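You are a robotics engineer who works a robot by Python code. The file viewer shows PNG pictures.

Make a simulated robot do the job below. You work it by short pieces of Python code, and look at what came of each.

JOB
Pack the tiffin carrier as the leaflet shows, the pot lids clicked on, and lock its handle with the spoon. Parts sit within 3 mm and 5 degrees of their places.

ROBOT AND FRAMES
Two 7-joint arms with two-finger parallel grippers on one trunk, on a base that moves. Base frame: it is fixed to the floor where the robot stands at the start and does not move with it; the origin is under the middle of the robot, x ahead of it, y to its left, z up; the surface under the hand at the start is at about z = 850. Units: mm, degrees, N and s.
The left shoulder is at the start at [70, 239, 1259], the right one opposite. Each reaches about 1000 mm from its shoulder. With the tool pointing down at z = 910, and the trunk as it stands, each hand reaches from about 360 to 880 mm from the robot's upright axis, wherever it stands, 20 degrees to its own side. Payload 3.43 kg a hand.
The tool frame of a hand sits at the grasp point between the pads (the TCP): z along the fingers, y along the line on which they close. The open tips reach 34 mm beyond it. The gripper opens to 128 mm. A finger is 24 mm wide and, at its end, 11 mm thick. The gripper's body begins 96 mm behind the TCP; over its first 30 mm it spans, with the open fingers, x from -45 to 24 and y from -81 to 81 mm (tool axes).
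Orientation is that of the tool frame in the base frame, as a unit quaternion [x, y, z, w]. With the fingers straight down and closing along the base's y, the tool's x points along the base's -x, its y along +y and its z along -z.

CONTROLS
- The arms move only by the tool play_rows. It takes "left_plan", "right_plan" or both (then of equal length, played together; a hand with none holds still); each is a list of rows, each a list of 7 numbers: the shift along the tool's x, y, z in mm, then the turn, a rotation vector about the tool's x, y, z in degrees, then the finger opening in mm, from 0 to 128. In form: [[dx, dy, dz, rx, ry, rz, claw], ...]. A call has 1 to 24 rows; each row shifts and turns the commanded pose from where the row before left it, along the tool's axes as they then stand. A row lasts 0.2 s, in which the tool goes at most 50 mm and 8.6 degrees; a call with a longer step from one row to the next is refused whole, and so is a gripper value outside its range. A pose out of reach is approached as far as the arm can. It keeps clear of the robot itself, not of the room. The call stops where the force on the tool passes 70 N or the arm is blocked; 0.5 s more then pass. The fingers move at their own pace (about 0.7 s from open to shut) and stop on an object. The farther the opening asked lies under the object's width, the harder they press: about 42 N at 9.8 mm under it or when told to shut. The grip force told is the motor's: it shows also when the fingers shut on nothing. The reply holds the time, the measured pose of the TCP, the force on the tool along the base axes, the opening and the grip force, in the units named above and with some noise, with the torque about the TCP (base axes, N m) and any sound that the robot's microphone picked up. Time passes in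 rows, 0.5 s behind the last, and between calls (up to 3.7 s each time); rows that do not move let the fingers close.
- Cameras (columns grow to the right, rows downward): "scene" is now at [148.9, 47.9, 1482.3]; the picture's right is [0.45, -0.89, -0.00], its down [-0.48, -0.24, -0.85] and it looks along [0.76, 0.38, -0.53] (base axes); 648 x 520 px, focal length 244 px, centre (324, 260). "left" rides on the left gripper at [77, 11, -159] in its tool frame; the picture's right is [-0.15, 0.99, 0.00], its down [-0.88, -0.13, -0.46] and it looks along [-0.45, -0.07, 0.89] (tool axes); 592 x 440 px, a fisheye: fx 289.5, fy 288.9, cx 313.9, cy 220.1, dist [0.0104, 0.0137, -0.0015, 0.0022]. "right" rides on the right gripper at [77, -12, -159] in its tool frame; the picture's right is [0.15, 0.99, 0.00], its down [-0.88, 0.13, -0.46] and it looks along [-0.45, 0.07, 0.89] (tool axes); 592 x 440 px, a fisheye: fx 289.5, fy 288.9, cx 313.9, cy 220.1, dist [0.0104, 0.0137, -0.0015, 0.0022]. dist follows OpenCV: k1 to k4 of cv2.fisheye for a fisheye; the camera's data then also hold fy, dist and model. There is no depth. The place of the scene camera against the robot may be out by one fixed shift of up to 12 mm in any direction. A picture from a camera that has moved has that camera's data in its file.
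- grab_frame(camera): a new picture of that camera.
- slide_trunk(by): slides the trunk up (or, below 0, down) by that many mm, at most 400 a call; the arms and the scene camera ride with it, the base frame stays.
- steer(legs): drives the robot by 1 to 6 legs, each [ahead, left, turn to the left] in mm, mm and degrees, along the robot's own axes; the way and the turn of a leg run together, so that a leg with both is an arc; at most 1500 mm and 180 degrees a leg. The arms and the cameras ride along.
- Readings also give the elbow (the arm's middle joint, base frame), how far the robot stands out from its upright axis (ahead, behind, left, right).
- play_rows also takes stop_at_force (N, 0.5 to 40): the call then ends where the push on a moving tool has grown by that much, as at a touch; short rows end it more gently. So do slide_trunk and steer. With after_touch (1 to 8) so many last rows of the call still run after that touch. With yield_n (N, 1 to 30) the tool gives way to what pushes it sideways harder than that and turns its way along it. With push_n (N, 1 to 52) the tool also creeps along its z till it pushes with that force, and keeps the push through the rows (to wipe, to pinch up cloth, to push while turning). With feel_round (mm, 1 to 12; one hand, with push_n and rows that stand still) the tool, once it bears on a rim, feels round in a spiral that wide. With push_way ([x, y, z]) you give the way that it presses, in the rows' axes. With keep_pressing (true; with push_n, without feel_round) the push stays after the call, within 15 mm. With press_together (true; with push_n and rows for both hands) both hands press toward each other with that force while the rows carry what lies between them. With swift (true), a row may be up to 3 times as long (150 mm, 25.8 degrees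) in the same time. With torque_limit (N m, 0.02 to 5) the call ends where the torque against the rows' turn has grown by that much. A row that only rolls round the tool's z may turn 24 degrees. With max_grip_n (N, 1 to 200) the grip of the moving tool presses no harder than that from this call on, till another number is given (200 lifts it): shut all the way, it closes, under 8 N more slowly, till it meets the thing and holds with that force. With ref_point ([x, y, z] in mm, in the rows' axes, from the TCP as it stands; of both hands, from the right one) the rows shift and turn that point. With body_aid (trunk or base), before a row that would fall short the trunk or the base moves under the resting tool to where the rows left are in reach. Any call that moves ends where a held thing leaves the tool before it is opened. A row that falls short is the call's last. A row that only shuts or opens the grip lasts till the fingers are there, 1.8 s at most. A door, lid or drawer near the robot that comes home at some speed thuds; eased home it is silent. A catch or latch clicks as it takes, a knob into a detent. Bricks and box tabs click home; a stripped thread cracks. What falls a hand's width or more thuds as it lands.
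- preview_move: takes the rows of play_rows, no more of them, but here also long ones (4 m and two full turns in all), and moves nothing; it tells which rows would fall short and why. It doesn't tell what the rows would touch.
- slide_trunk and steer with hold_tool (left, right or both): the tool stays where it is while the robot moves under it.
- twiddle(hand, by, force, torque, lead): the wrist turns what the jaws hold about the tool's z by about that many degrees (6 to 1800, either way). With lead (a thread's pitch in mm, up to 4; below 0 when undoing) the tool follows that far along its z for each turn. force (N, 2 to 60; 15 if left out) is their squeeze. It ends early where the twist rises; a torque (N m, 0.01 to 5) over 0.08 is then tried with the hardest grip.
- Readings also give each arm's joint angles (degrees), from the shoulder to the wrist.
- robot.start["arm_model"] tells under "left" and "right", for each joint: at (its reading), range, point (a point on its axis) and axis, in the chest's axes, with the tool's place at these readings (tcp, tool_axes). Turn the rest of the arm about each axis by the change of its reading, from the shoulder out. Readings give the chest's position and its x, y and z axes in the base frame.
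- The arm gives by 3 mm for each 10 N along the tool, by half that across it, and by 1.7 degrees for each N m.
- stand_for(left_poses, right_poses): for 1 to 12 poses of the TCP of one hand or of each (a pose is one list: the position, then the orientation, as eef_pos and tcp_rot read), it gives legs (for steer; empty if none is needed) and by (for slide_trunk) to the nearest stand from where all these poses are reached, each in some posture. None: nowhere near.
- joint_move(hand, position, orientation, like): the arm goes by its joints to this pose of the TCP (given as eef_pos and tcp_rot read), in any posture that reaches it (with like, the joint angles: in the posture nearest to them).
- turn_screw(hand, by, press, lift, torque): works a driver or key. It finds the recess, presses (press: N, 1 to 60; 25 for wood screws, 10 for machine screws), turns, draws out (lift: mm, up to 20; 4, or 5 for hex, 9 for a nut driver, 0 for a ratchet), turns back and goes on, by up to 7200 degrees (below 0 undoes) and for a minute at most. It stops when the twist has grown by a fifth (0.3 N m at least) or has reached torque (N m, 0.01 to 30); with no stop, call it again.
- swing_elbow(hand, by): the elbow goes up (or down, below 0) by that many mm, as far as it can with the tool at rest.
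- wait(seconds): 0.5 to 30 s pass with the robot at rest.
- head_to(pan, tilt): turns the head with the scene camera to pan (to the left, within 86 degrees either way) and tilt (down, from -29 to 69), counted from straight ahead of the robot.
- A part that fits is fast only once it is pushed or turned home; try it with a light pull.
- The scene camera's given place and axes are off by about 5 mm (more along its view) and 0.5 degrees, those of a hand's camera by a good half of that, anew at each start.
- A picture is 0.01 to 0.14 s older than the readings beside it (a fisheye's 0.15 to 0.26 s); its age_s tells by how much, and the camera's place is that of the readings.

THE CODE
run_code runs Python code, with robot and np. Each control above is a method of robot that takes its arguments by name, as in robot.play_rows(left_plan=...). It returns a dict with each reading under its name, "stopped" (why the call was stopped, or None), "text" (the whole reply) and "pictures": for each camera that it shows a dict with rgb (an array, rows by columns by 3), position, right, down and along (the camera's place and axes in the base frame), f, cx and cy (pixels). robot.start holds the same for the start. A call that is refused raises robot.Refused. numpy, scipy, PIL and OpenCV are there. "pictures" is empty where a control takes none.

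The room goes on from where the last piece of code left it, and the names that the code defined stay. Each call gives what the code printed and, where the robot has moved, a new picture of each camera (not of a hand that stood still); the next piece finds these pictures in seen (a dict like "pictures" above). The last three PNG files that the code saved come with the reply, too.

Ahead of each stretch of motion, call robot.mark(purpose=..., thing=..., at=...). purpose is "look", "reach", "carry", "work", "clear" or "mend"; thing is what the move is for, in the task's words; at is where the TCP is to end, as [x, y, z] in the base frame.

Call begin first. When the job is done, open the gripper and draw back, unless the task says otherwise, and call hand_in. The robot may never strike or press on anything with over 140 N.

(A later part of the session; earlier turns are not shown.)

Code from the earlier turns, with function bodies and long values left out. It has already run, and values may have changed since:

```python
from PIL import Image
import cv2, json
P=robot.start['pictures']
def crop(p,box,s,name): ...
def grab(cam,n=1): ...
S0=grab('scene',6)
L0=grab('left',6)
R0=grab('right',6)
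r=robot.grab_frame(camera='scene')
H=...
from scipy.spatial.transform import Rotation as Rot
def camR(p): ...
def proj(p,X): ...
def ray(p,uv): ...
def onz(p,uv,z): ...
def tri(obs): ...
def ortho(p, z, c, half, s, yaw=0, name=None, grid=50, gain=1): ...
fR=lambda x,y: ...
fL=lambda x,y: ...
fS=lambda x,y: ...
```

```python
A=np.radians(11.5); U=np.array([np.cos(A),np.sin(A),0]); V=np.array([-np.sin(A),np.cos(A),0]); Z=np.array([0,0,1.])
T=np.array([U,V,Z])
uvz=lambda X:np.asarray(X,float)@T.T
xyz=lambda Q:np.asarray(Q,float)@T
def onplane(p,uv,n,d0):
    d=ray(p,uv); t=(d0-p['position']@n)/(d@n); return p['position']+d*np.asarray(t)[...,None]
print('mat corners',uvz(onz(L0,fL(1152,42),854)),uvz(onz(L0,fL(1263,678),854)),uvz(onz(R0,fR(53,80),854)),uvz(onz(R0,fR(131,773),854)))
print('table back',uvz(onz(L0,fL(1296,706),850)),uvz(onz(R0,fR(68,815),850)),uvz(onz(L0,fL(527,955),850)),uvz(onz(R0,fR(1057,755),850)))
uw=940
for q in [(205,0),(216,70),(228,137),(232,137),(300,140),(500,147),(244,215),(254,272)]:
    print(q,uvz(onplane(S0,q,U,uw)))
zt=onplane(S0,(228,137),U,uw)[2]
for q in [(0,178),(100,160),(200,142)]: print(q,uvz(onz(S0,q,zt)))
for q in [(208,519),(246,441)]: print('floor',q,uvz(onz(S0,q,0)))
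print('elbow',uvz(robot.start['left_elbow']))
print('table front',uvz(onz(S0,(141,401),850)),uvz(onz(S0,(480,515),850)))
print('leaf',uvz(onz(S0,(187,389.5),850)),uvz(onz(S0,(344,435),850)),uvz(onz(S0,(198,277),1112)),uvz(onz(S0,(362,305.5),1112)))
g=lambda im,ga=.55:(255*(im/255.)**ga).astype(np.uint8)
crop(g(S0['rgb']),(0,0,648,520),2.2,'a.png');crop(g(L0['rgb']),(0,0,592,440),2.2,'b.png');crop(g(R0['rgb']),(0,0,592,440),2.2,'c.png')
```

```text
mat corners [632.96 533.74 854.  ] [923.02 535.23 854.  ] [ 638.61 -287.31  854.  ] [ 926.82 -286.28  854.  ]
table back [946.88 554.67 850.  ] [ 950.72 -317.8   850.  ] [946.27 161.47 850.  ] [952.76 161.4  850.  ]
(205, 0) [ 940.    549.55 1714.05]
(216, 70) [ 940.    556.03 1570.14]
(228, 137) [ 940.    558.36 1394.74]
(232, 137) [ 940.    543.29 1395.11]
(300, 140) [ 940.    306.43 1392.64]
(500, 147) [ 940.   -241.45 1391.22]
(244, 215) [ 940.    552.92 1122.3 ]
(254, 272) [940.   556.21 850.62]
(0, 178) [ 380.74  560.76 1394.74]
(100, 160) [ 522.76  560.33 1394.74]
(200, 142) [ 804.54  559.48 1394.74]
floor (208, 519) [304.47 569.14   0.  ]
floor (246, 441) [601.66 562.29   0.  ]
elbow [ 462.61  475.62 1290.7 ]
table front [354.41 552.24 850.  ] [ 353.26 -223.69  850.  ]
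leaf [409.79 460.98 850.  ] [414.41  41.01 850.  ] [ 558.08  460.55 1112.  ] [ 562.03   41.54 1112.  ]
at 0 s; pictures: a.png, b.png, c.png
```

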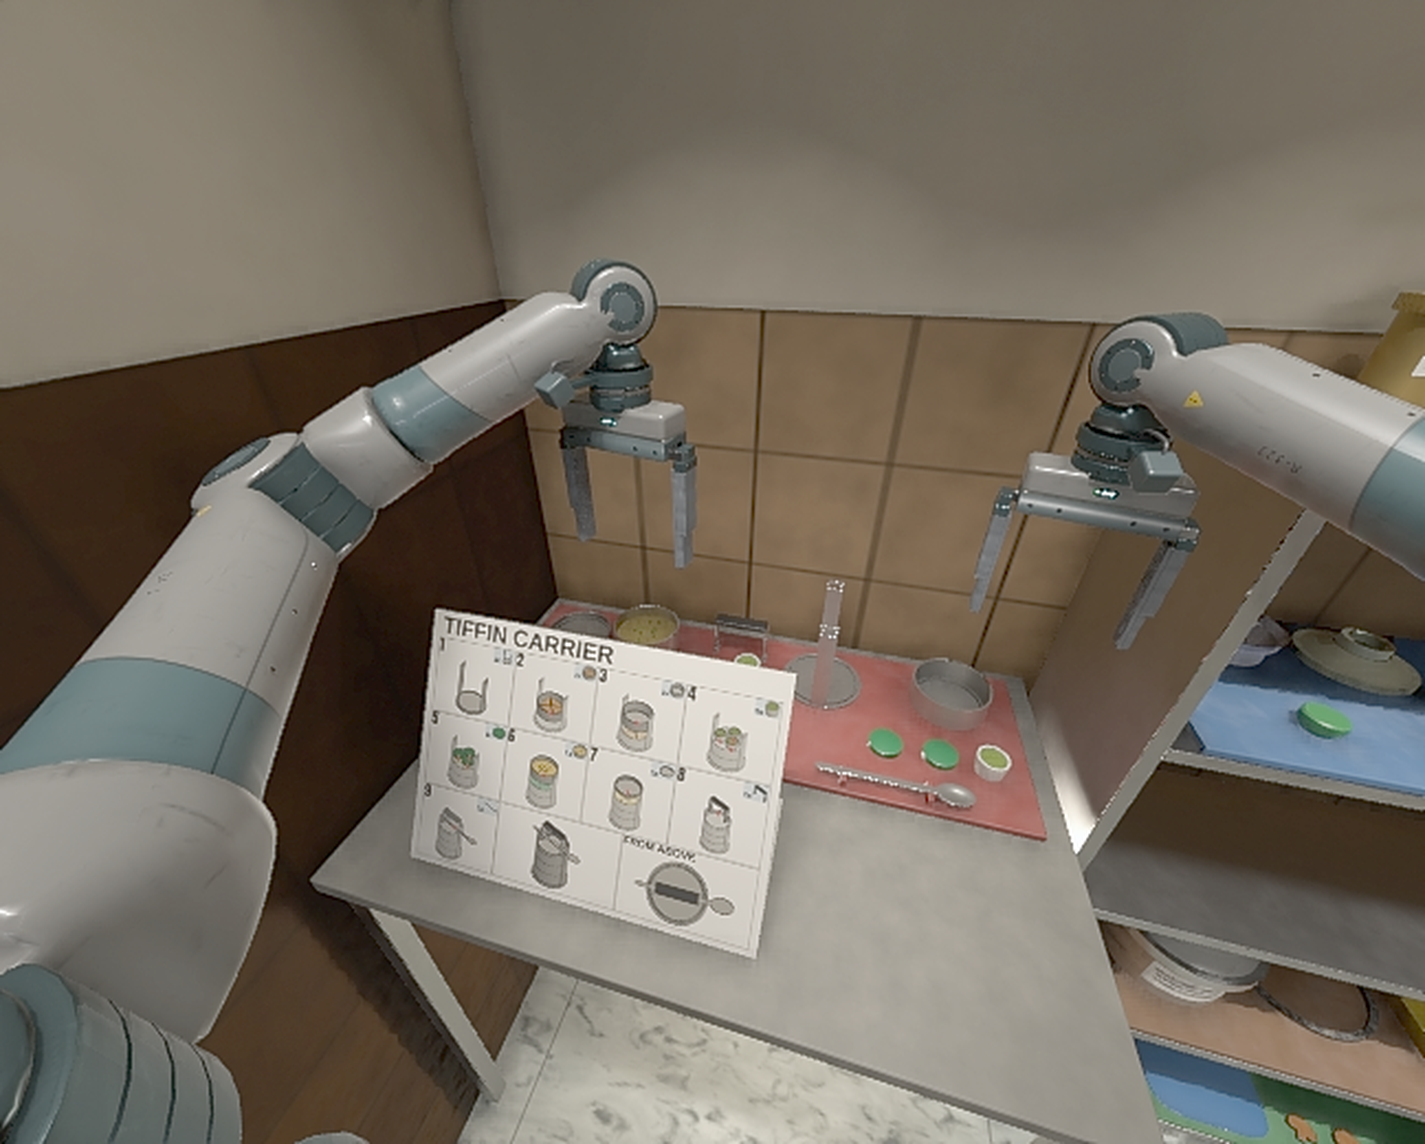

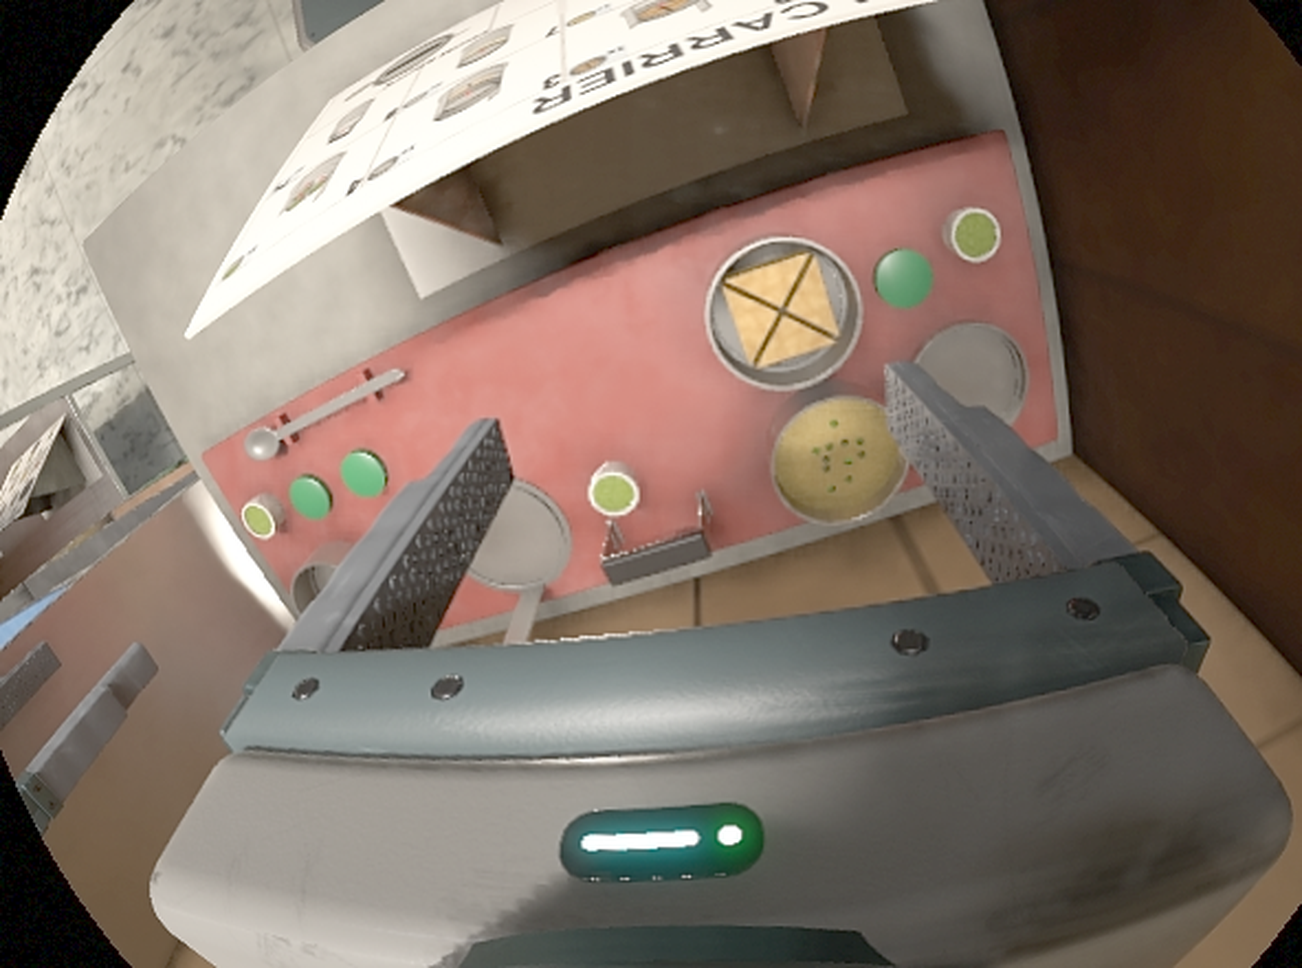

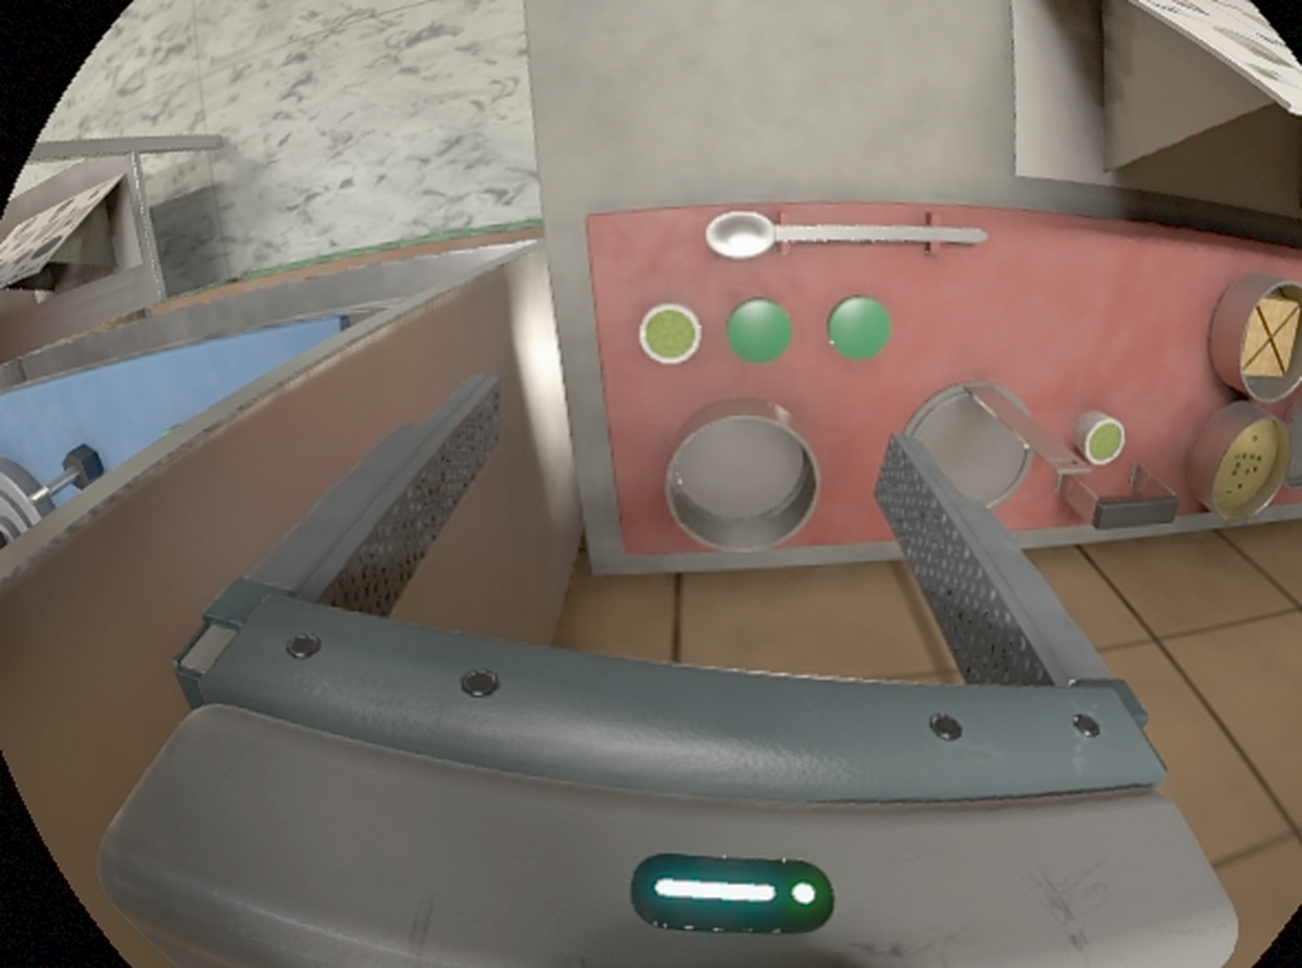

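```python
AM=robot.start['arm_model']
ST=robot.start
def fk(hand,q,cp=None,ca=None):
    m=AM[hand]; R=np.eye(3); t=np.zeros(3); pts=[]
    for i in range(7):
        p=np.array(m['point'][i]); a=np.array(m['axis'][i]); a/=np.linalg.norm(a)
        pts.append(R@p+t)
        Ri=Rot.from_rotvec(a*np.radians(q[i]-m['at'][i])).as_matrix()
        t=R@(p-Ri@p)+t; R=R@Ri
    pts.append(R@np.array(m['tcp'])+t); Rt=R@np.array(m['tool_axes']).T
    cp=np.array(ST['chest position'] if cp is None else cp); C=np.array(ST['chest axes'] if ca is None else ca).T
    return np.array(pts)@C.T+cp, C@Rt
for h in ('left','right'):
    print(uvz(fk(h,ST[h+'_joint angles'])[0]))
r=robot.preview_move(left_plan=[[-30,60,200,0,0,-11.5,128]]); print(r)
r=robot.preview_move(left_plan=[[-210,-200,280,0,0,-11.5,128]]); print(r)
# shelf front edge
def vline(obs):
    A_=[];b=[]
    for p,uv in obs:
        d=ray(p,uv);n=np.array([-d[1],d[0]]);n/=np.linalg.norm(n);A_.append(n);b.append(n@p['position'][:2])
    return np.linalg.lstsq(np.array(A_),np.array(b),rcond=None)[0]
e=vline([(S0,(1303/2.2,512/2.2)),(S0,(1078/2.2,860/2.2)),(R0,(0,590/2.2)),(R0,(270/2.2,395/2.2))]);print(uvz([*e,0]))
ue=uvz([*e,0])
print(uvz(onplane(S0,(1303/2.2,512/2.2),U,ue[0])), uvz(onplane(S0,(1065/2.2,605/2.2),V,ue[1])),uvz(onplane(S0,(1140/2.2,470/2.2),V,ue[1])))
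crop(g(S0['rgb']),(440,110,648,330),5,'a.png')
crop(g(S0['rgb']),(230,110,340,270),7,'b.png')
```

```text
[[ 100.8   145.83 1258.08]
 [ 115.97  220.4  1258.08]
 [ 214.25  303.11 1262.82]
 [ 462.23  473.04 1287.92]
 [ 546.36  415.66 1335.83]
 [ 670.86  250.66 1434.29]
 [ 670.99  250.64 1379.29]
 [ 671.56  250.43 1198.28]]
[[  35.69 -174.21 1258.11]
 [  20.51 -248.78 1258.11]
 [ 136.17 -302.11 1275.54]
 [ 418.52 -396.99 1322.76]
 [ 519.9  -356.11 1349.68]
 [ 691.86 -215.54 1404.82]
 [ 692.13 -215.61 1349.81]
 [ 692.96 -215.88 1168.81]]
{'stopped': None, 'text': 'every row is in reach', 'every row is in reach': '', 'pictures': {}}
{'stopped': None, 'text': 'every row is in reach', 'every row is in reach': '', 'pictures': {}}
[ 665.23 -344.69    0.  ]
[ 665.23 -344.43 1288.42] [ 979.04 -344.69  976.04] [ 936.62 -344.69 1221.11]
at 0 s; pictures: scene, a.png, b.png
```

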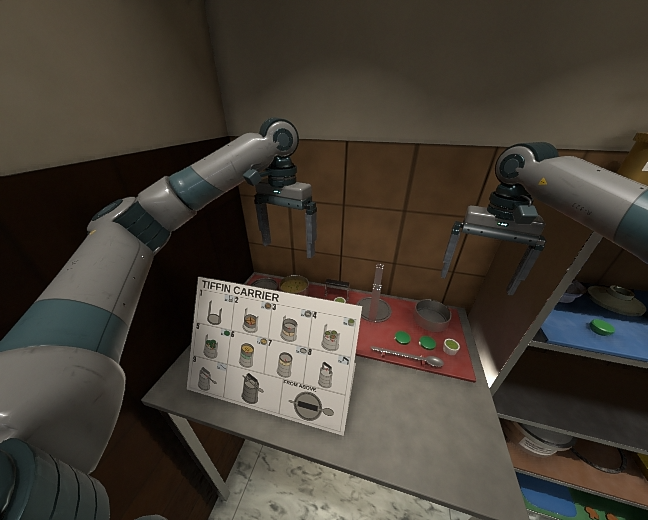

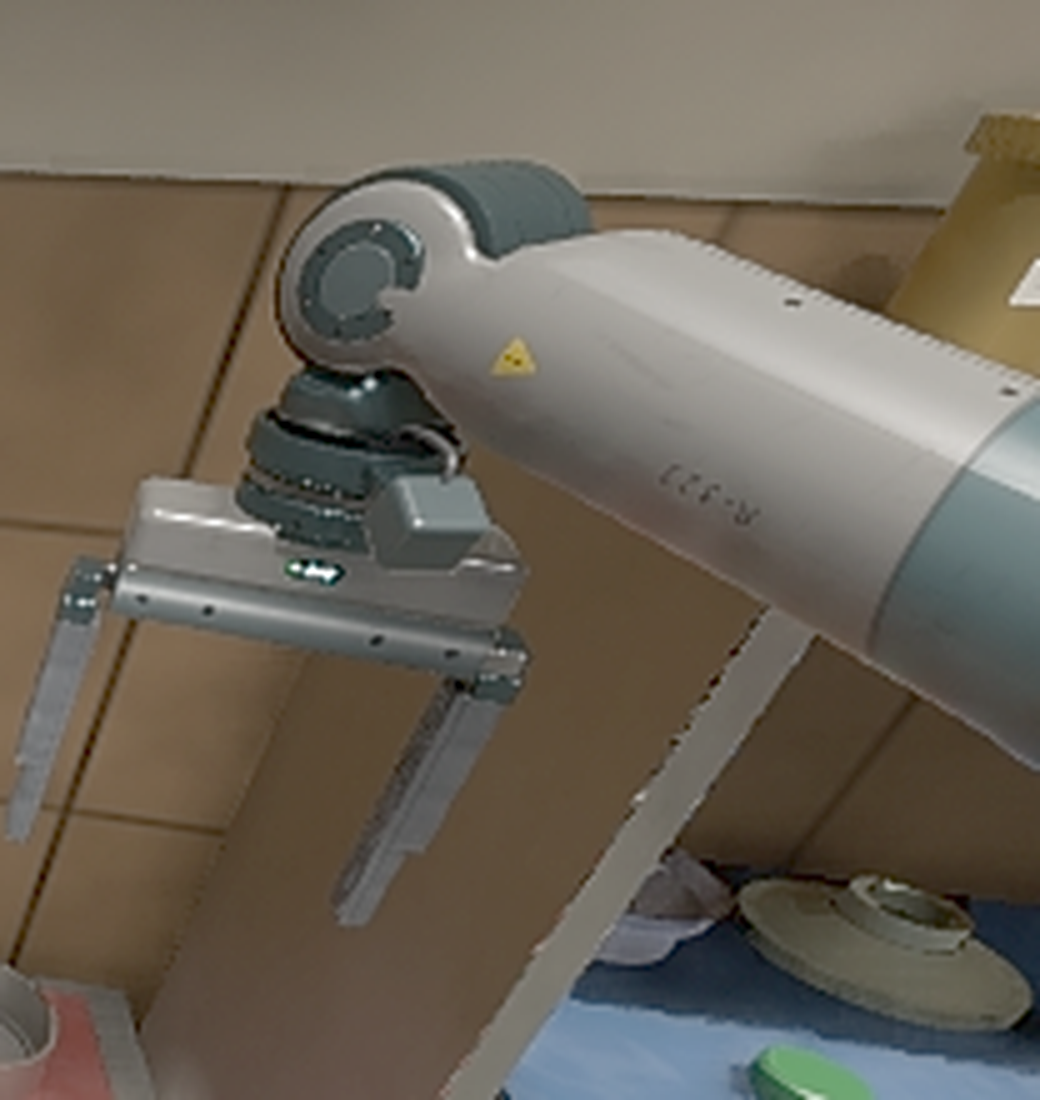

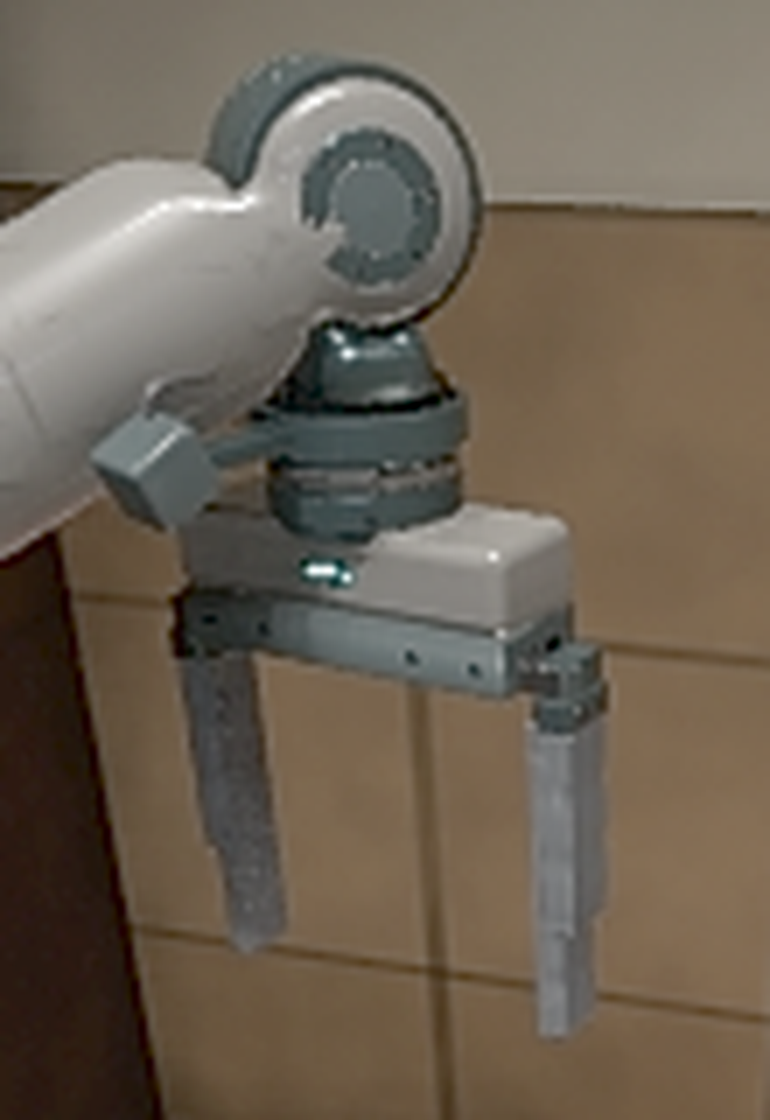

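```python
robot.mark(purpose='look',thing='room round the base',at=list(map(float,ST['right_eef_pos'])))
ST=robot.head_to(pan=-30,tilt=55); print(ST['text'])
S1=grab('scene',2)
crop(g(S1['rgb']),(0,0,648,520),2,'a.png')
ortho(S1,0,[200,-300],(700,700),.8,0,'b.png',grid=100,gain=1.5);
```

```text
time_s: 1.7
left_eef_pos: [613.8, 381.7, 1195.1]
left_tcp_rot: [0.0, 1.0, -0.001, -0.002]
left_force: [0.2, -0.6, -0.4]
left_moment: [-0.03, -0.01, 0.04]
left_grip_width: 128.2
left_gripper_force: 0.1
left_joint angles: [93.4, 51.6, -67.1, 91.8, 93.1, -115.3, 41.3]
left_elbow: [358.6, 557.3, 1289.7]
right_eef_pos: [727.9, -72.6, 1165.8]
right_tcp_rot: [0.001, 1.0, 0.0, -0.001]
right_force: [0.2, -0.1, 0.8]
right_moment: [-0.01, 0.02, 0.01]
right_grip_width: 128.1
right_gripper_force: 0.0
right_joint angles: [98.0, 13.1, -80.1, 62.9, -88.5, 103.9, -129.2]
right_elbow: [490.5, -303.4, 1321.7]
trunk travel left (down, up): [-739.0, 201.0]
robot x, y, heading: [0.6, -0.7, -0.1]
stands out: [783.0, 299.0, 641.0, 384.0]
chest position: [5.7, 1.3, 1257.7]
chest axes: [[1.0, 0.0, -0.0048], [0.0, 1.0, -0.0013], [0.0048, 0.0013, 1.0]]
head pan, tilt: [-30.0, 55.1]
at 2 s; pictures: scene, a.png, b.png
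```

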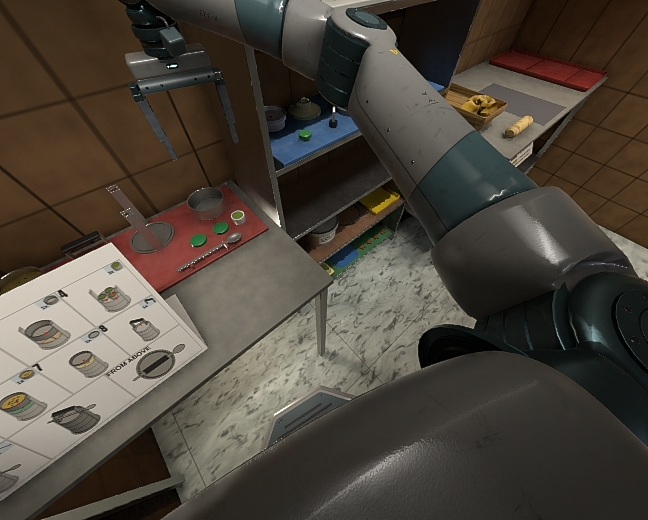

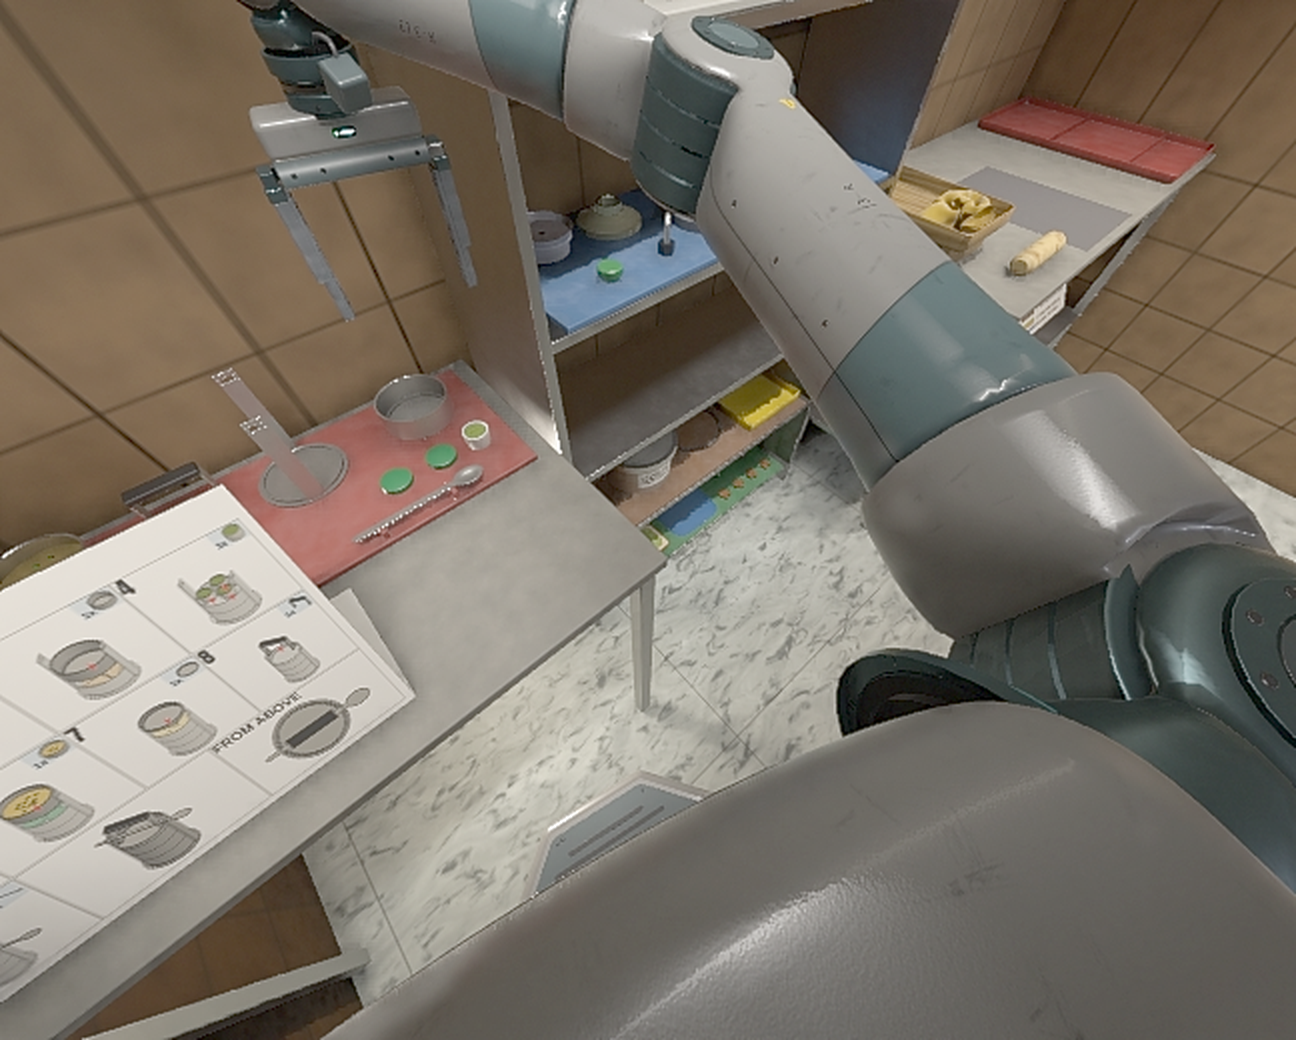

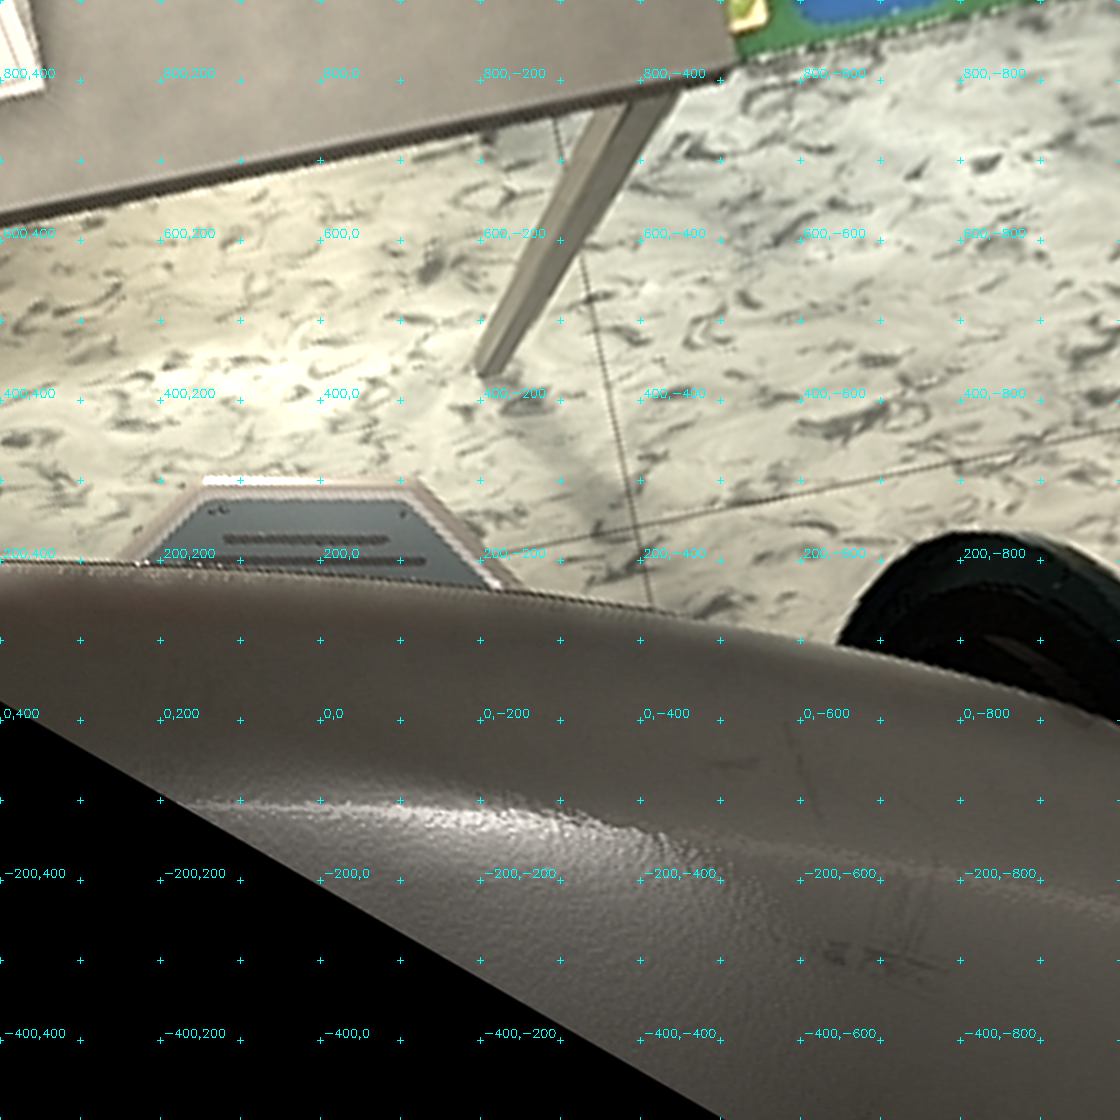

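```python
S1=grab('scene',6)
def planeview(p,o,ex,ey,w,h,s,name=None,ga=1):
    jj,ii=np.meshgrid((np.arange(int(w*s))+.5)/s,(np.arange(int(h*s))+.5)/s)
    X=np.asarray(o,float)+jj[...,None]*ex+ii[...,None]*ey
    uv=proj(p,X).astype(np.float32)-.5
    im=g(cv2.remap(p['rgb'],uv[...,0],uv[...,1],cv2.INTER_CUBIC),ga)
    if name: Image.fromarray(im).save(name)
    return im
LO=xyz([560,461,1112]);LEY=xyz([-148,0,-262]);LEY/=np.linalg.norm(LEY)
planeview(S1,LO,-V,LEY,425,305,3.6,'a.png',.8)
def Rtool(yaw=0,pitch=0,roll=0):
    # yaw about z (table frame), pitch: fingers lean forward; roll: about forward axis
    R0_=np.array([[-1,0,0],[0,1,0],[0,0,-1.]])
    return Rot.from_euler('ZYX',[11.5+yaw,-pitch,roll],degrees=True).as_matrix()@R0_
def ik(hand,q0,P,R,cp=None,ca=None,n=30,elz=None):
    q=np.array(q0,float); rg=np.array(AM[hand]['range'])
    def err(q):
        pts,Rt=fk(hand,q,cp,ca); e=[pts[-1]-P,300*Rot.from_matrix(Rt@R.T).as_rotvec()]
        if elz is not None: e.append([pts[3][2]-elz])
        return np.concatenate(e)
    for i in range(n):
        e=err(q)
        if np.abs(e).max()<.2: break
        J=np.array([(err(q+np.eye(7)[k]*.01)-e)/.01 for k in range(7)]).T
        dq=-J.T@np.linalg.solve(J@J.T+.01*np.eye(len(e)),e); dq*=min(1,8/np.abs(dq).max()); q=np.clip(q+dq,rg[:,0],rg[:,1])
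    return q,np.abs(err(q)).max()
def stand(u,v,hd,dz):
    Rz=Rot.from_euler('z',hd,degrees=True).as_matrix()
    return xyz([u,v,dz])+Rz@np.array([5.1,2,1257.7]),(Rz@np.array(robot.start['chest axes']).T).T
tg={'bread':(717,310,915),'bread hi':(717,310,1100),'frame hi':(840,7,1160),'frame':(840,7,920),'empty':(840,-183,915),'potR':(725,-230,900),'potL':(703,473,900),'potL hi':(703,473,1000),'cover':(835,453,890),'dal':(847,317,915),'handle':(875,148,945),'spoon':(660,-130,895),'sp ins':(620,7,1060)}
for sp in [(60,-50,-12,120),(90,-80,0,120),(50,-40,-18,150)]:
    cp,ca=stand(*sp); print(sp,uvz(fk('left',ST['left_joint angles'],cp,ca)[0][1]))
    q,_=ik('left',ST['left_joint angles'],xyz([717,310,1100]),Rtool(),cp,ca,elz=cp[2]+150)
    for k,t in tg.items():
        q,e=ik('left',q,xyz(t),Rtool(),cp,ca); print('  ',k,q.round(),round(e,1),uvz(fk('left',q,cp,ca)[0][3]).round())
```

```text
(60, -50, -12, 120) [ 218.99  142.36 1378.08]
   bread [ 103.   72. -147.   94.   92.  -46.   43.] 0.2 [ 518.  450. 1386.]
   bread hi [ 131.   84. -141.  104.   91.  -79.   42.] 0.2 [ 448.  505. 1401.]
   frame hi [ 114.   39. -131.   79.  114.  -70.   52.] 0.0 [ 619.  242. 1498.]
   frame [  90.   34. -133.   68.  109.  -51.   51.] 0.1 [ 645.  196. 1358.]
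   empty [  83.   11. -127.   43.  116.  -60.   50.] 0.0 [ 627.   28. 1308.]
   potR [  89.   10. -133.   68.  108.  -50.   75.] 0.0 [ 629.   17. 1346.]
   potL [ 102.   83. -147.   79.  103.  -46.   14.] 0.2 [ 456.  501. 1365.]
   potL hi [ 118.   94. -138.   87.   89.  -70.   17.] 0.0 [ 391.  535. 1351.]
   cover [  81.   62. -137.   44.  133.  -51.   -8.] 0.0 [ 564.  392. 1319.]
   dal [  94.   56. -145.   62.  123.  -47.   15.] 0.0 [ 590.  358. 1368.]
   handle [  96.   42. -145.   64.  123.  -49.   30.] 0.0 [ 632.  259. 1389.]
   spoon [  97.   16. -147.   94.   97.  -35.   94.] 0.2 [ 641.   68. 1405.]
   sp ins [ 120.   40. -147.  123.   91.  -48.   94.] 0.1 [ 607.  258. 1522.]
(90, -80, 0, 120) [ 205.53  141.21 1378.08]
   bread [ 101.   57. -147.   91.   97.  -42.   40.] 0.1 [ 521.  432. 1398.]
   bread hi [ 126.   64. -147.  101.  101.  -65.   38.] 0.0 [ 457.  476. 1475.]
   frame hi [ 112.   25. -131.   75.  120.  -68.   48.] 0.2 [ 606.  224. 1509.]
   frame [  90.   20. -134.   64.  113.  -51.   47.] 0.1 [ 633.  184. 1356.]
   empty [  82.   -3. -129.   36.  119.  -61.   46.] 0.0 [ 608.   14. 1299.]
   potR [  89.   -3. -135.   65.  112.  -49.   72.] 0.0 [ 614.   10. 1346.]
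   potL [  97.   67. -146.   76.  109.  -43.   10.] 0.0 [ 462.  486. 1373.]
   potL hi [ 115.   75. -147.   84.  101.  -58.   15.] 0.1 [ 415.  515. 1408.]
   cover [  79.   48. -132.   37.  130.  -56.   -9.] 0.0 [ 553.  381. 1299.]
   dal [  90.   44. -140.   58.  122.  -50.   13.] 0.1 [ 579.  353. 1354.]
   handle [  93.   30. -140.   60.  122.  -52.   29.] 0.0 [ 620.  255. 1375.]
   spoon [  98.    3. -147.   92.  101.  -34.   90.] 0.2 [ 627.   62. 1407.]
   sp ins [ 119.   25. -147.  121.   96.  -41.   91.] 0.1 [ 590.  229. 1550.]
(50, -40, -18, 150) [ 228.23  134.68 1408.08]
   bread [ 100.   78. -147.   93.   90.  -42.   43.] 0.2 [ 529.  442. 1399.]
   bread hi [ 125.   94. -133.  105.   85.  -82.   41.] 0.0 [ 445.  505. 1385.]
   frame hi [ 112.   48. -130.   82.  109.  -70.   55.] 0.0 [ 631.  251. 1501.]
   frame [  86.   41. -130.   68.  106.  -50.   52.] 0.0 [ 652.  194. 1365.]
   empty [  80.   18. -125.   43.  113.  -58.   51.] 0.0 [ 634.   26. 1319.]
   potR [  85.   16. -132.   68.  104.  -49.   77.] 0.0 [ 637.   15. 1352.]
   potL [  96.   87. -147.   77.  106.  -41.   11.] 0.1 [ 474.  486. 1385.]
   potL hi [ 107.  101. -131.   86.   88.  -66.   16.] 0.0 [ 398.  528. 1372.]
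   cover [  73.   65. -136.   41.  141.  -49.  -12.] 0.2 [ 575.  375. 1329.]
   dal [  90.   61. -147.   61.  127.  -43.   13.] 0.1 [ 602.  345. 1382.]
   handle [  94.   48. -147.   64.  124.  -46.   30.] 0.0 [ 642.  250. 1404.]
   spoon [  94.   22. -147.   93.   92.  -34.   97.] 0.2 [ 652.   64. 1408.]
   sp ins [ 116.   48. -147.  124.   84.  -50.   98.] 0.2 [ 624.  265. 1514.]
at 2 s; pictures: a.png
```

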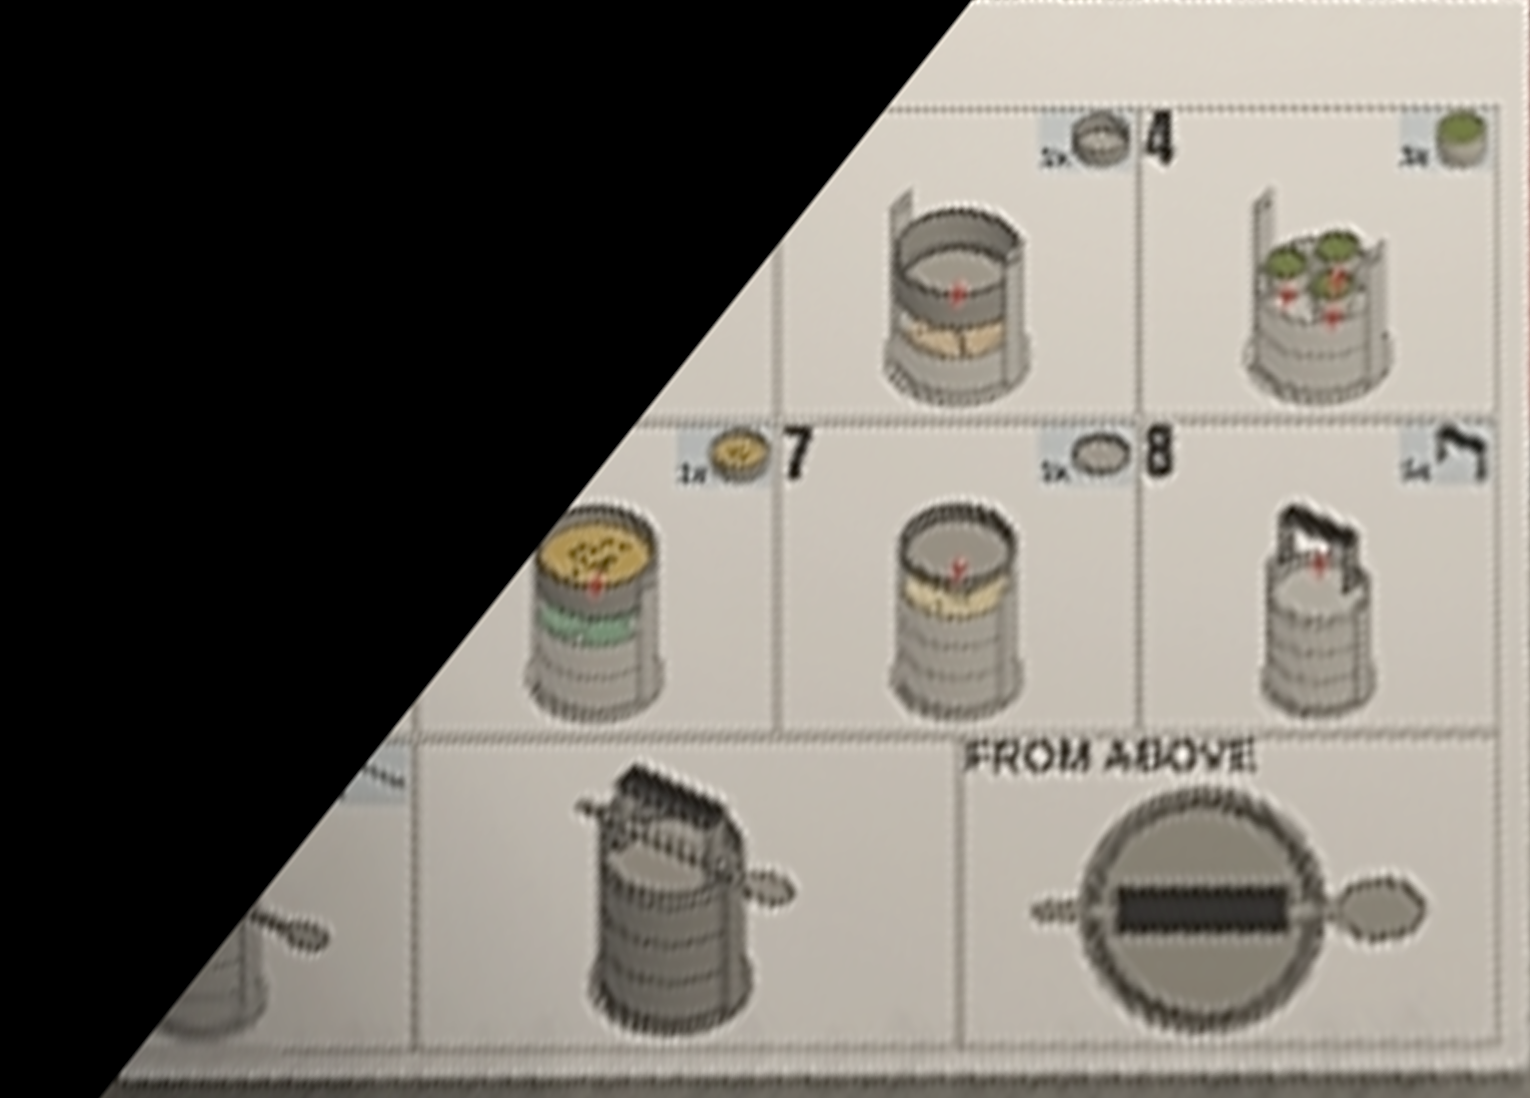

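```python
tg2={'bread':(717,310,915),'bread hi':(717,290,1020),'frame hi':(840,7,1160),'empty':(840,-183,915),'potL':(703,473,895),'potL hi':(703,465,985),'cover':(835,453,888)}
for sp in [(90,-120,0,120),(90,-140,0,70),(110,-140,11.5,120),(130,-140,11.5,120),(130,-140,11.5,60),(130,-140,11.5,190),(150,-160,11.5,120),(40,-90,-15,120),(70,-110,-15,120),(0,-100,0,120)]:
    cp,ca=stand(*sp); print(sp,uvz(fk('left',ST['left_joint angles'],cp,ca)[0][1]),'leg',round(np.hypot(sp[0]-380,sp[1]+287)))
    q,_=ik('left',ST['left_joint angles'],xyz([717,310,1100]),Rtool(),cp,ca,elz=cp[2]+150)
    for k,t in tg2.items():
        q[2]=-147
        q,e=ik('left',q,xyz(t),Rtool(),cp,ca); print('  ',k,q.round(),round(e,1),uvz(fk('left',q,cp,ca)[0][3]).round())
```

```text
(90, -120, 0, 120) [ 205.53  101.21 1378.08] leg 335
   bread [ 101.   60. -147.   88.  100.  -43.   33.] 0.0 [ 504.  410. 1394.]
   bread hi [ 116.   64. -147.   97.   98.  -56.   37.] 0.1 [ 473.  432. 1442.]
   frame hi [ 113.   30. -132.   77.  118.  -68.   46.] 0.0 [ 599.  215. 1509.]
   empty [  86.    2. -135.   46.  122.  -56.   47.] 0.0 [ 622.    9. 1323.]
   potL [  94.   68. -145.   69.  115.  -44.    1.] 0.1 [ 459.  448. 1363.]
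   potL hi [ 112.   74. -147.   79.  105.  -56.    8.] 0.2 [ 417.  475. 1401.]
   cover [  72.   45. -129.   21.  137.  -62.  -21.] 0.0 [ 555.  323. 1262.]
(90, -140, 0, 70) [ 205.53   81.21 1328.08] leg 325
   bread [ 108.   65. -147.   91.   99.  -50.   30.] 0.1 [ 476.  413. 1364.]
   bread hi [ 123.   68. -147.   98.  100.  -63.   33.] 0.0 [ 446.  429. 1403.]
   frame hi [ 118.   31. -132.   77.  120.  -72.   43.] 0.0 [ 584.  210. 1484.]
   empty [  93.    6. -136.   55.  122.  -56.   49.] 0.0 [ 631.   18. 1324.]
   potL [ 103.   72. -147.   71.  112.  -51.    0.] 0.0 [ 435.  444. 1335.]
   potL hi [ 120.   78. -147.   78.  103.  -65.    6.] 0.2 [ 394.  466. 1359.]
   cover [  80.   50. -133.   27.  135.  -63.  -19.] 0.0 [ 549.  328. 1256.]
(110, -140, 11.5, 120) [ 179.1    99.8  1378.08] leg 307
   bread [  98.   44. -147.   83.  108.  -41.   27.] 0.2 [ 499.  386. 1398.]
   bread hi [ 111.   47. -147.   92.  108.  -50.   31.] 0.2 [ 475.  399. 1465.]
   frame hi [ 111.   15. -132.   70.  125.  -67.   39.] 0.0 [ 578.  187. 1511.]
   empty [  82.  -13. -138.   32.  128.  -61.   38.] 0.0 [ 585.  -17. 1298.]
   potL [  91.   53. -143.   63.  121.  -46.   -3.] 0.0 [ 453.  430. 1355.]
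   potL hi [ 105.   57. -147.   73.  116.  -52.    3.] 0.1 [ 428.  448. 1417.]
   cover [  71.   30. -129.    9.  138.  -67.  -25.] 12.5 [ 536.  290. 1233.]
(130, -140, 11.5, 120) [ 199.1    99.8  1378.08] leg 290
   bread [  99.   47. -147.   87.  103.  -41.   31.] 0.2 [ 507.  399. 1401.]
   bread hi [ 113.   49. -147.   96.  104.  -50.   34.] 0.2 [ 481.  412. 1465.]
   frame hi [ 113.   17. -131.   75.  122.  -66.   43.] 0.0 [ 592.  202. 1519.]
   empty [  85.  -10. -137.   43.  124.  -57.   45.] 0.0 [ 614.    2. 1321.]
   potL [  92.   56. -144.   68.  117.  -44.   -0.] 0.0 [ 458.  442. 1362.]
   potL hi [ 107.   60. -147.   77.  112.  -52.    5.] 0.1 [ 429.  461. 1419.]
   cover [  72.   32. -129.   13.  135.  -65.  -24.] 2.0 [ 552.  304. 1243.]
(130, -140, 11.5, 60) [ 199.1    99.8  1318.08] leg 290
   bread [ 107.   49. -147.   92.  103.  -47.   31.] 0.0 [ 487.  413. 1377.]
   bread hi [ 119.   51. -146.   98.  106.  -56.   33.] 0.0 [ 461.  420. 1435.]
   frame hi [ 117.   17. -130.   74.  126.  -70.   41.] 0.0 [ 579.  201. 1490.]
   empty [  93.   -9. -137.   51.  127.  -57.   47.] 0.2 [ 620.   14. 1317.]
   potL [ 102.   58. -147.   74.  114.  -49.    3.] 0.0 [ 439.  455. 1342.]
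   potL hi [ 115.   62. -147.   80.  110.  -59.    7.] 0.1 [ 407.  470. 1385.]
   cover [  84.   39. -133.   33.  130.  -63.  -14.] 0.0 [ 542.  352. 1260.]
(130, -140, 11.5, 190) [ 199.1    99.8  1448.08] leg 290
   bread [  90.   43. -147.   79.  106.  -35.   28.] 0.2 [ 527.  377. 1423.]
   bread hi [ 104.   47. -147.   92.  102.  -44.   35.] 0.2 [ 504.  399. 1495.]
   frame hi [ 107.   16. -132.   75.  119.  -61.   45.] 0.1 [ 605.  198. 1548.]
   empty [  74.  -14. -136.   26.  123.  -59.   37.] 0.0 [ 586.  -27. 1311.]
   potL [  80.   52. -137.   58.  121.  -41.   -6.] 0.0 [ 473.  423. 1374.]
   potL hi [  97.   56. -147.   71.  117.  -44.    2.] 0.1 [ 456.  444. 1452.]
   cover [  64.   29. -126.    7.  139.  -62.  -27.] 21.1 [ 539.  286. 1263.]
(150, -160, 11.5, 120) [ 219.1    79.8  1378.08] leg 263
   bread [ 100.   50. -147.   89.  100.  -41.   31.] 0.2 [ 506.  398. 1401.]
   bread hi [ 114.   53. -147.   98.  101.  -51.   34.] 0.2 [ 478.  413. 1461.]
   frame hi [ 114.   21. -131.   81.  120.  -65.   46.] 0.0 [ 602.  210. 1525.]
   empty [  88.   -6. -137.   54.  120.  -53.   51.] 0.0 [ 642.   13. 1343.]
   potL [  93.   59. -144.   69.  116.  -44.   -2.] 0.0 [ 459.  436. 1363.]
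   potL hi [ 108.   63. -147.   78.  110.  -53.    4.] 0.2 [ 427.  454. 1416.]
   cover [  75.   37. -130.   22.  133.  -62.  -22.] 0.1 [ 558.  318. 1264.]
(40, -90, -15, 120) [ 208.84   93.77 1378.08] leg 393
   bread [ 104.   78. -147.   88.   95.  -47.   33.] 0.2 [ 490.  419. 1377.]
   bread hi [ 121.   86. -143.   97.   89.  -68.   37.] 0.0 [ 447.  451. 1380.]
   frame hi [ 116.   46. -134.   78.  113.  -71.   48.] 0.0 [ 601.  225. 1494.]
   empty [  86.   19. -133.   48.  120.  -56.   48.] 0.0 [ 628.   12. 1328.]
   potL [  98.   84. -147.   69.  114.  -45.    1.] 0.2 [ 454.  446. 1359.]
   potL hi [ 114.   96. -136.   78.   92.  -68.    9.] 0.1 [ 390.  482. 1347.]
   cover [  67.   58. -133.   20.  149.  -61.  -24.] 0.1 [ 560.  313. 1263.]
(70, -110, -15, 120) [ 238.84   73.77 1378.08] leg 357
   bread [ 112.   85. -147.   93.   89.  -50.   34.] 28.2 [ 482.  428. 1372.]
   bread hi [ 122.   94. -139.  102.   85.  -74.   36.] 0.0 [ 438.  454. 1354.]
   frame hi [ 119.   51. -135.   87.  110.  -70.   52.] 0.0 [ 617.  240. 1498.]
   empty [  89.   23. -135.   62.  115.  -51.   56.] 0.0 [ 665.   26. 1351.]
   potL [ 101.   90. -147.   72.  108.  -47.    1.] 0.2 [ 451.  447. 1355.]
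   potL hi [ 109.  101. -129.   81.   90.  -69.    8.] 0.0 [ 387.  475. 1340.]
   cover [  74.   65. -138.   34.  146.  -54.  -21.] 0.0 [ 573.  332. 1301.]
(0, -100, 0, 120) [ 115.53  121.21 1378.08] leg 424
   bread [  96.   48. -147.   69.  120.  -44.   18.] 0.0 [ 473.  359. 1381.]
   bread hi [ 109.   51. -147.   78.  115.  -53.   25.] 0.1 [ 452.  379. 1446.]
   frame hi [ 105.   17. -134.   45.  130.  -75.   28.] 0.0 [ 536.  139. 1464.]
   empty [  79.   -5. -139.   16.  136.  -66.   29.] 41.7 [ 509.  -19. 1276.]
   potL [  85.   55. -140.   47.  131.  -51.  -10.] 0.1 [ 438.  401. 1328.]
   potL hi [ 102.   59. -147.   59.  124.  -55.   -2.] 0.1 [ 418.  426. 1399.]
   cover [  71.   39. -132.   11.  144.  -65.  -23.] 47.6 [ 483.  301. 1246.]
at 2 s; pictures: none, as the robot has not moved
```

```python
from scipy.spatial.transform import Slerp
from scipy.ndimage import gaussian_filter1d
GRIP={'left':128.,'right':128.}
def pose(h,st=None):
    st=ST if st is None else st
    return np.array(st[h+'_eef_pos'],float),Rot.from_quat(st[h+'_tcp_rot']).as_matrix()
def path(h,wps,v=40,w=7.5,blend=15,acc=14,start=None):
    # wps: list of (uvz or None, R or None, grip or None)
    P0,R0_=pose(h) if start is None else start
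    Ps=[P0];Rs=[R0_];Gs=[GRIP[h]]
    for p,R,gr in wps:
        Ps.append(Ps[-1] if p is None else xyz(p));Rs.append(Rs[-1] if R is None else R);Gs.append(Gs[-1] if gr is None else gr)
    Ps=np.array(Ps)
    L=[max(np.linalg.norm(Ps[i+1]-Ps[i]),np.degrees(Rot.from_matrix(Rs[i].T@Rs[i+1]).magnitude())*v/w,.01) for i in range(len(Ps)-1)]
    s=np.r_[0,np.cumsum(L)]; S=s[-1]
    N=max(int(S),20); ss=np.linspace(0,S,N+1)
    D=np.stack([np.interp(ss,s,Ps[:,k]) for k in range(3)],1)
    if blend and len(wps)>1:
        sg=blend/(S/N); m=min(int(4*sg)+1,N)
        E=np.vstack([2*D[0]-D[m:0:-1],D,2*D[-1]-D[-2:-m-2:-1]]); D=gaussian_filter1d(E,sg,axis=0,mode='nearest')[m:m+N+1]; D[0]=Ps[0];D[-1]=Ps[-1]
    n=1
    while True:
        st=np.array([min(v,acc*(i+.8),acc*(n-i-.2)) for i in range(n)])
        if st.sum()>=S: break
        n+=1
    sk=np.minimum(np.r_[0,np.cumsum(st)]*S/st.sum(),S)
    Pk=np.stack([np.interp(sk,ss,D[:,k]) for k in range(3)],1); Rk=Slerp(s,Rot.from_matrix(Rs))(sk).as_matrix(); Gk=np.interp(sk,s,Gs)
    rows=[[*map(float,Rk[i].T@(Pk[i+1]-Pk[i])),*map(float,np.degrees(Rot.from_matrix(Rk[i].T@Rk[i+1]).as_rotvec())),float(Gk[i+1])] for i in range(n)]
    return rows,Pk,Rk
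def ypr(R):
    e=Rot.from_matrix(R@np.diag([-1,1,-1.])).as_euler('ZYX',degrees=True); return np.array([e[0]-11.5,-e[1],e[2]])
def rep(h,r=None):
    r=ST if r is None else r
    P,R=pose(h,r)
    extra=[l for l in r['text'].split('\n') if not l.startswith(('left_','right_','time_s','trunk t','robot x','stands out','chest','head pan')) or 'mean' in l]
    print(f"t{r['time_s']} {h} uvz",uvz(P).round(1),'ypr',ypr(R).round(1),'F',uvz(r[h+'_force']).round(1),'M',uvz(r[h+'_moment']).round(2),'grip',r[h+'_grip_width'],r[h+'_gripper_force'],'| elbow',uvz(r[h+'_elbow']).round(),'q',np.round(r[h+'_joint angles']),'chestz',r['chest position'][2],'| stop',r['stopped'],extra)
def play(h,rows,**kw):
    global ST
    for i in range(0,len(rows),24):
        ST=robot.play_rows(**{h+'_plan':rows[i:i+24]},**kw)
        if ST['stopped']: break
    GRIP[h]=rows[-1][6]; rep(h); return ST
def mark(purpose,thing,at): robot.mark(purpose=purpose,thing=thing,at=[float(x) for x in xyz(at)])
def go(h,wps,v=40,w=7.5,blend=15,acc=14,hold=0,**kw):
    rows,Pk,Rk=path(h,wps,v,w,blend,acc)
    rows+=[[0,0,0,0,0,0,rows[-1][6]]]*hold
    return play(h,rows,**kw)
def prev(h,wps,**k):
    rows,Pk,Rk=path(h,wps,**k); print(len(rows),'rows:',robot.preview_move(**{h+'_plan':rows[:24]})['text'])
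    q=np.array(ST[h+'_joint angles']);el=[]
    for P,R in zip(Pk,Rk):
        q,e=ik(h,q,P,R); el.append(uvz(fk(h,q)[0][3]))
    el=np.array(el); print(' model q',q.round(),'err',round(e,1),'elbow end',el[-1].round(),'min',el.min(0).round(),'max',el.max(0).round())
wp=[((470,-90,1120),Rtool(0,22),None),((447,100,1060),Rtool(5,37),None)]
prev('right',wp)
wp=[((470,-110,1120),Rtool(10,22),None),((447,70,1060),Rtool(20,37),None)]
prev('right',wp)
```

```text
14 rows: every row is in reach
 model q [  93.  -11.  -94.  121. -123.  101.  -66.] err 0.1 elbow end [ 449. -217. 1278.] min [ 397. -451. 1278.] max [ 449. -217. 1322.]
14 rows: every row is in reach
 model q [  89.   -2.  -91.  129. -128.   95.  -83.] err 0.1 elbow end [ 448. -289. 1251.] min [ 387. -469. 1251.] max [ 448. -289. 1322.]
at 2 s; pictures: scene
```

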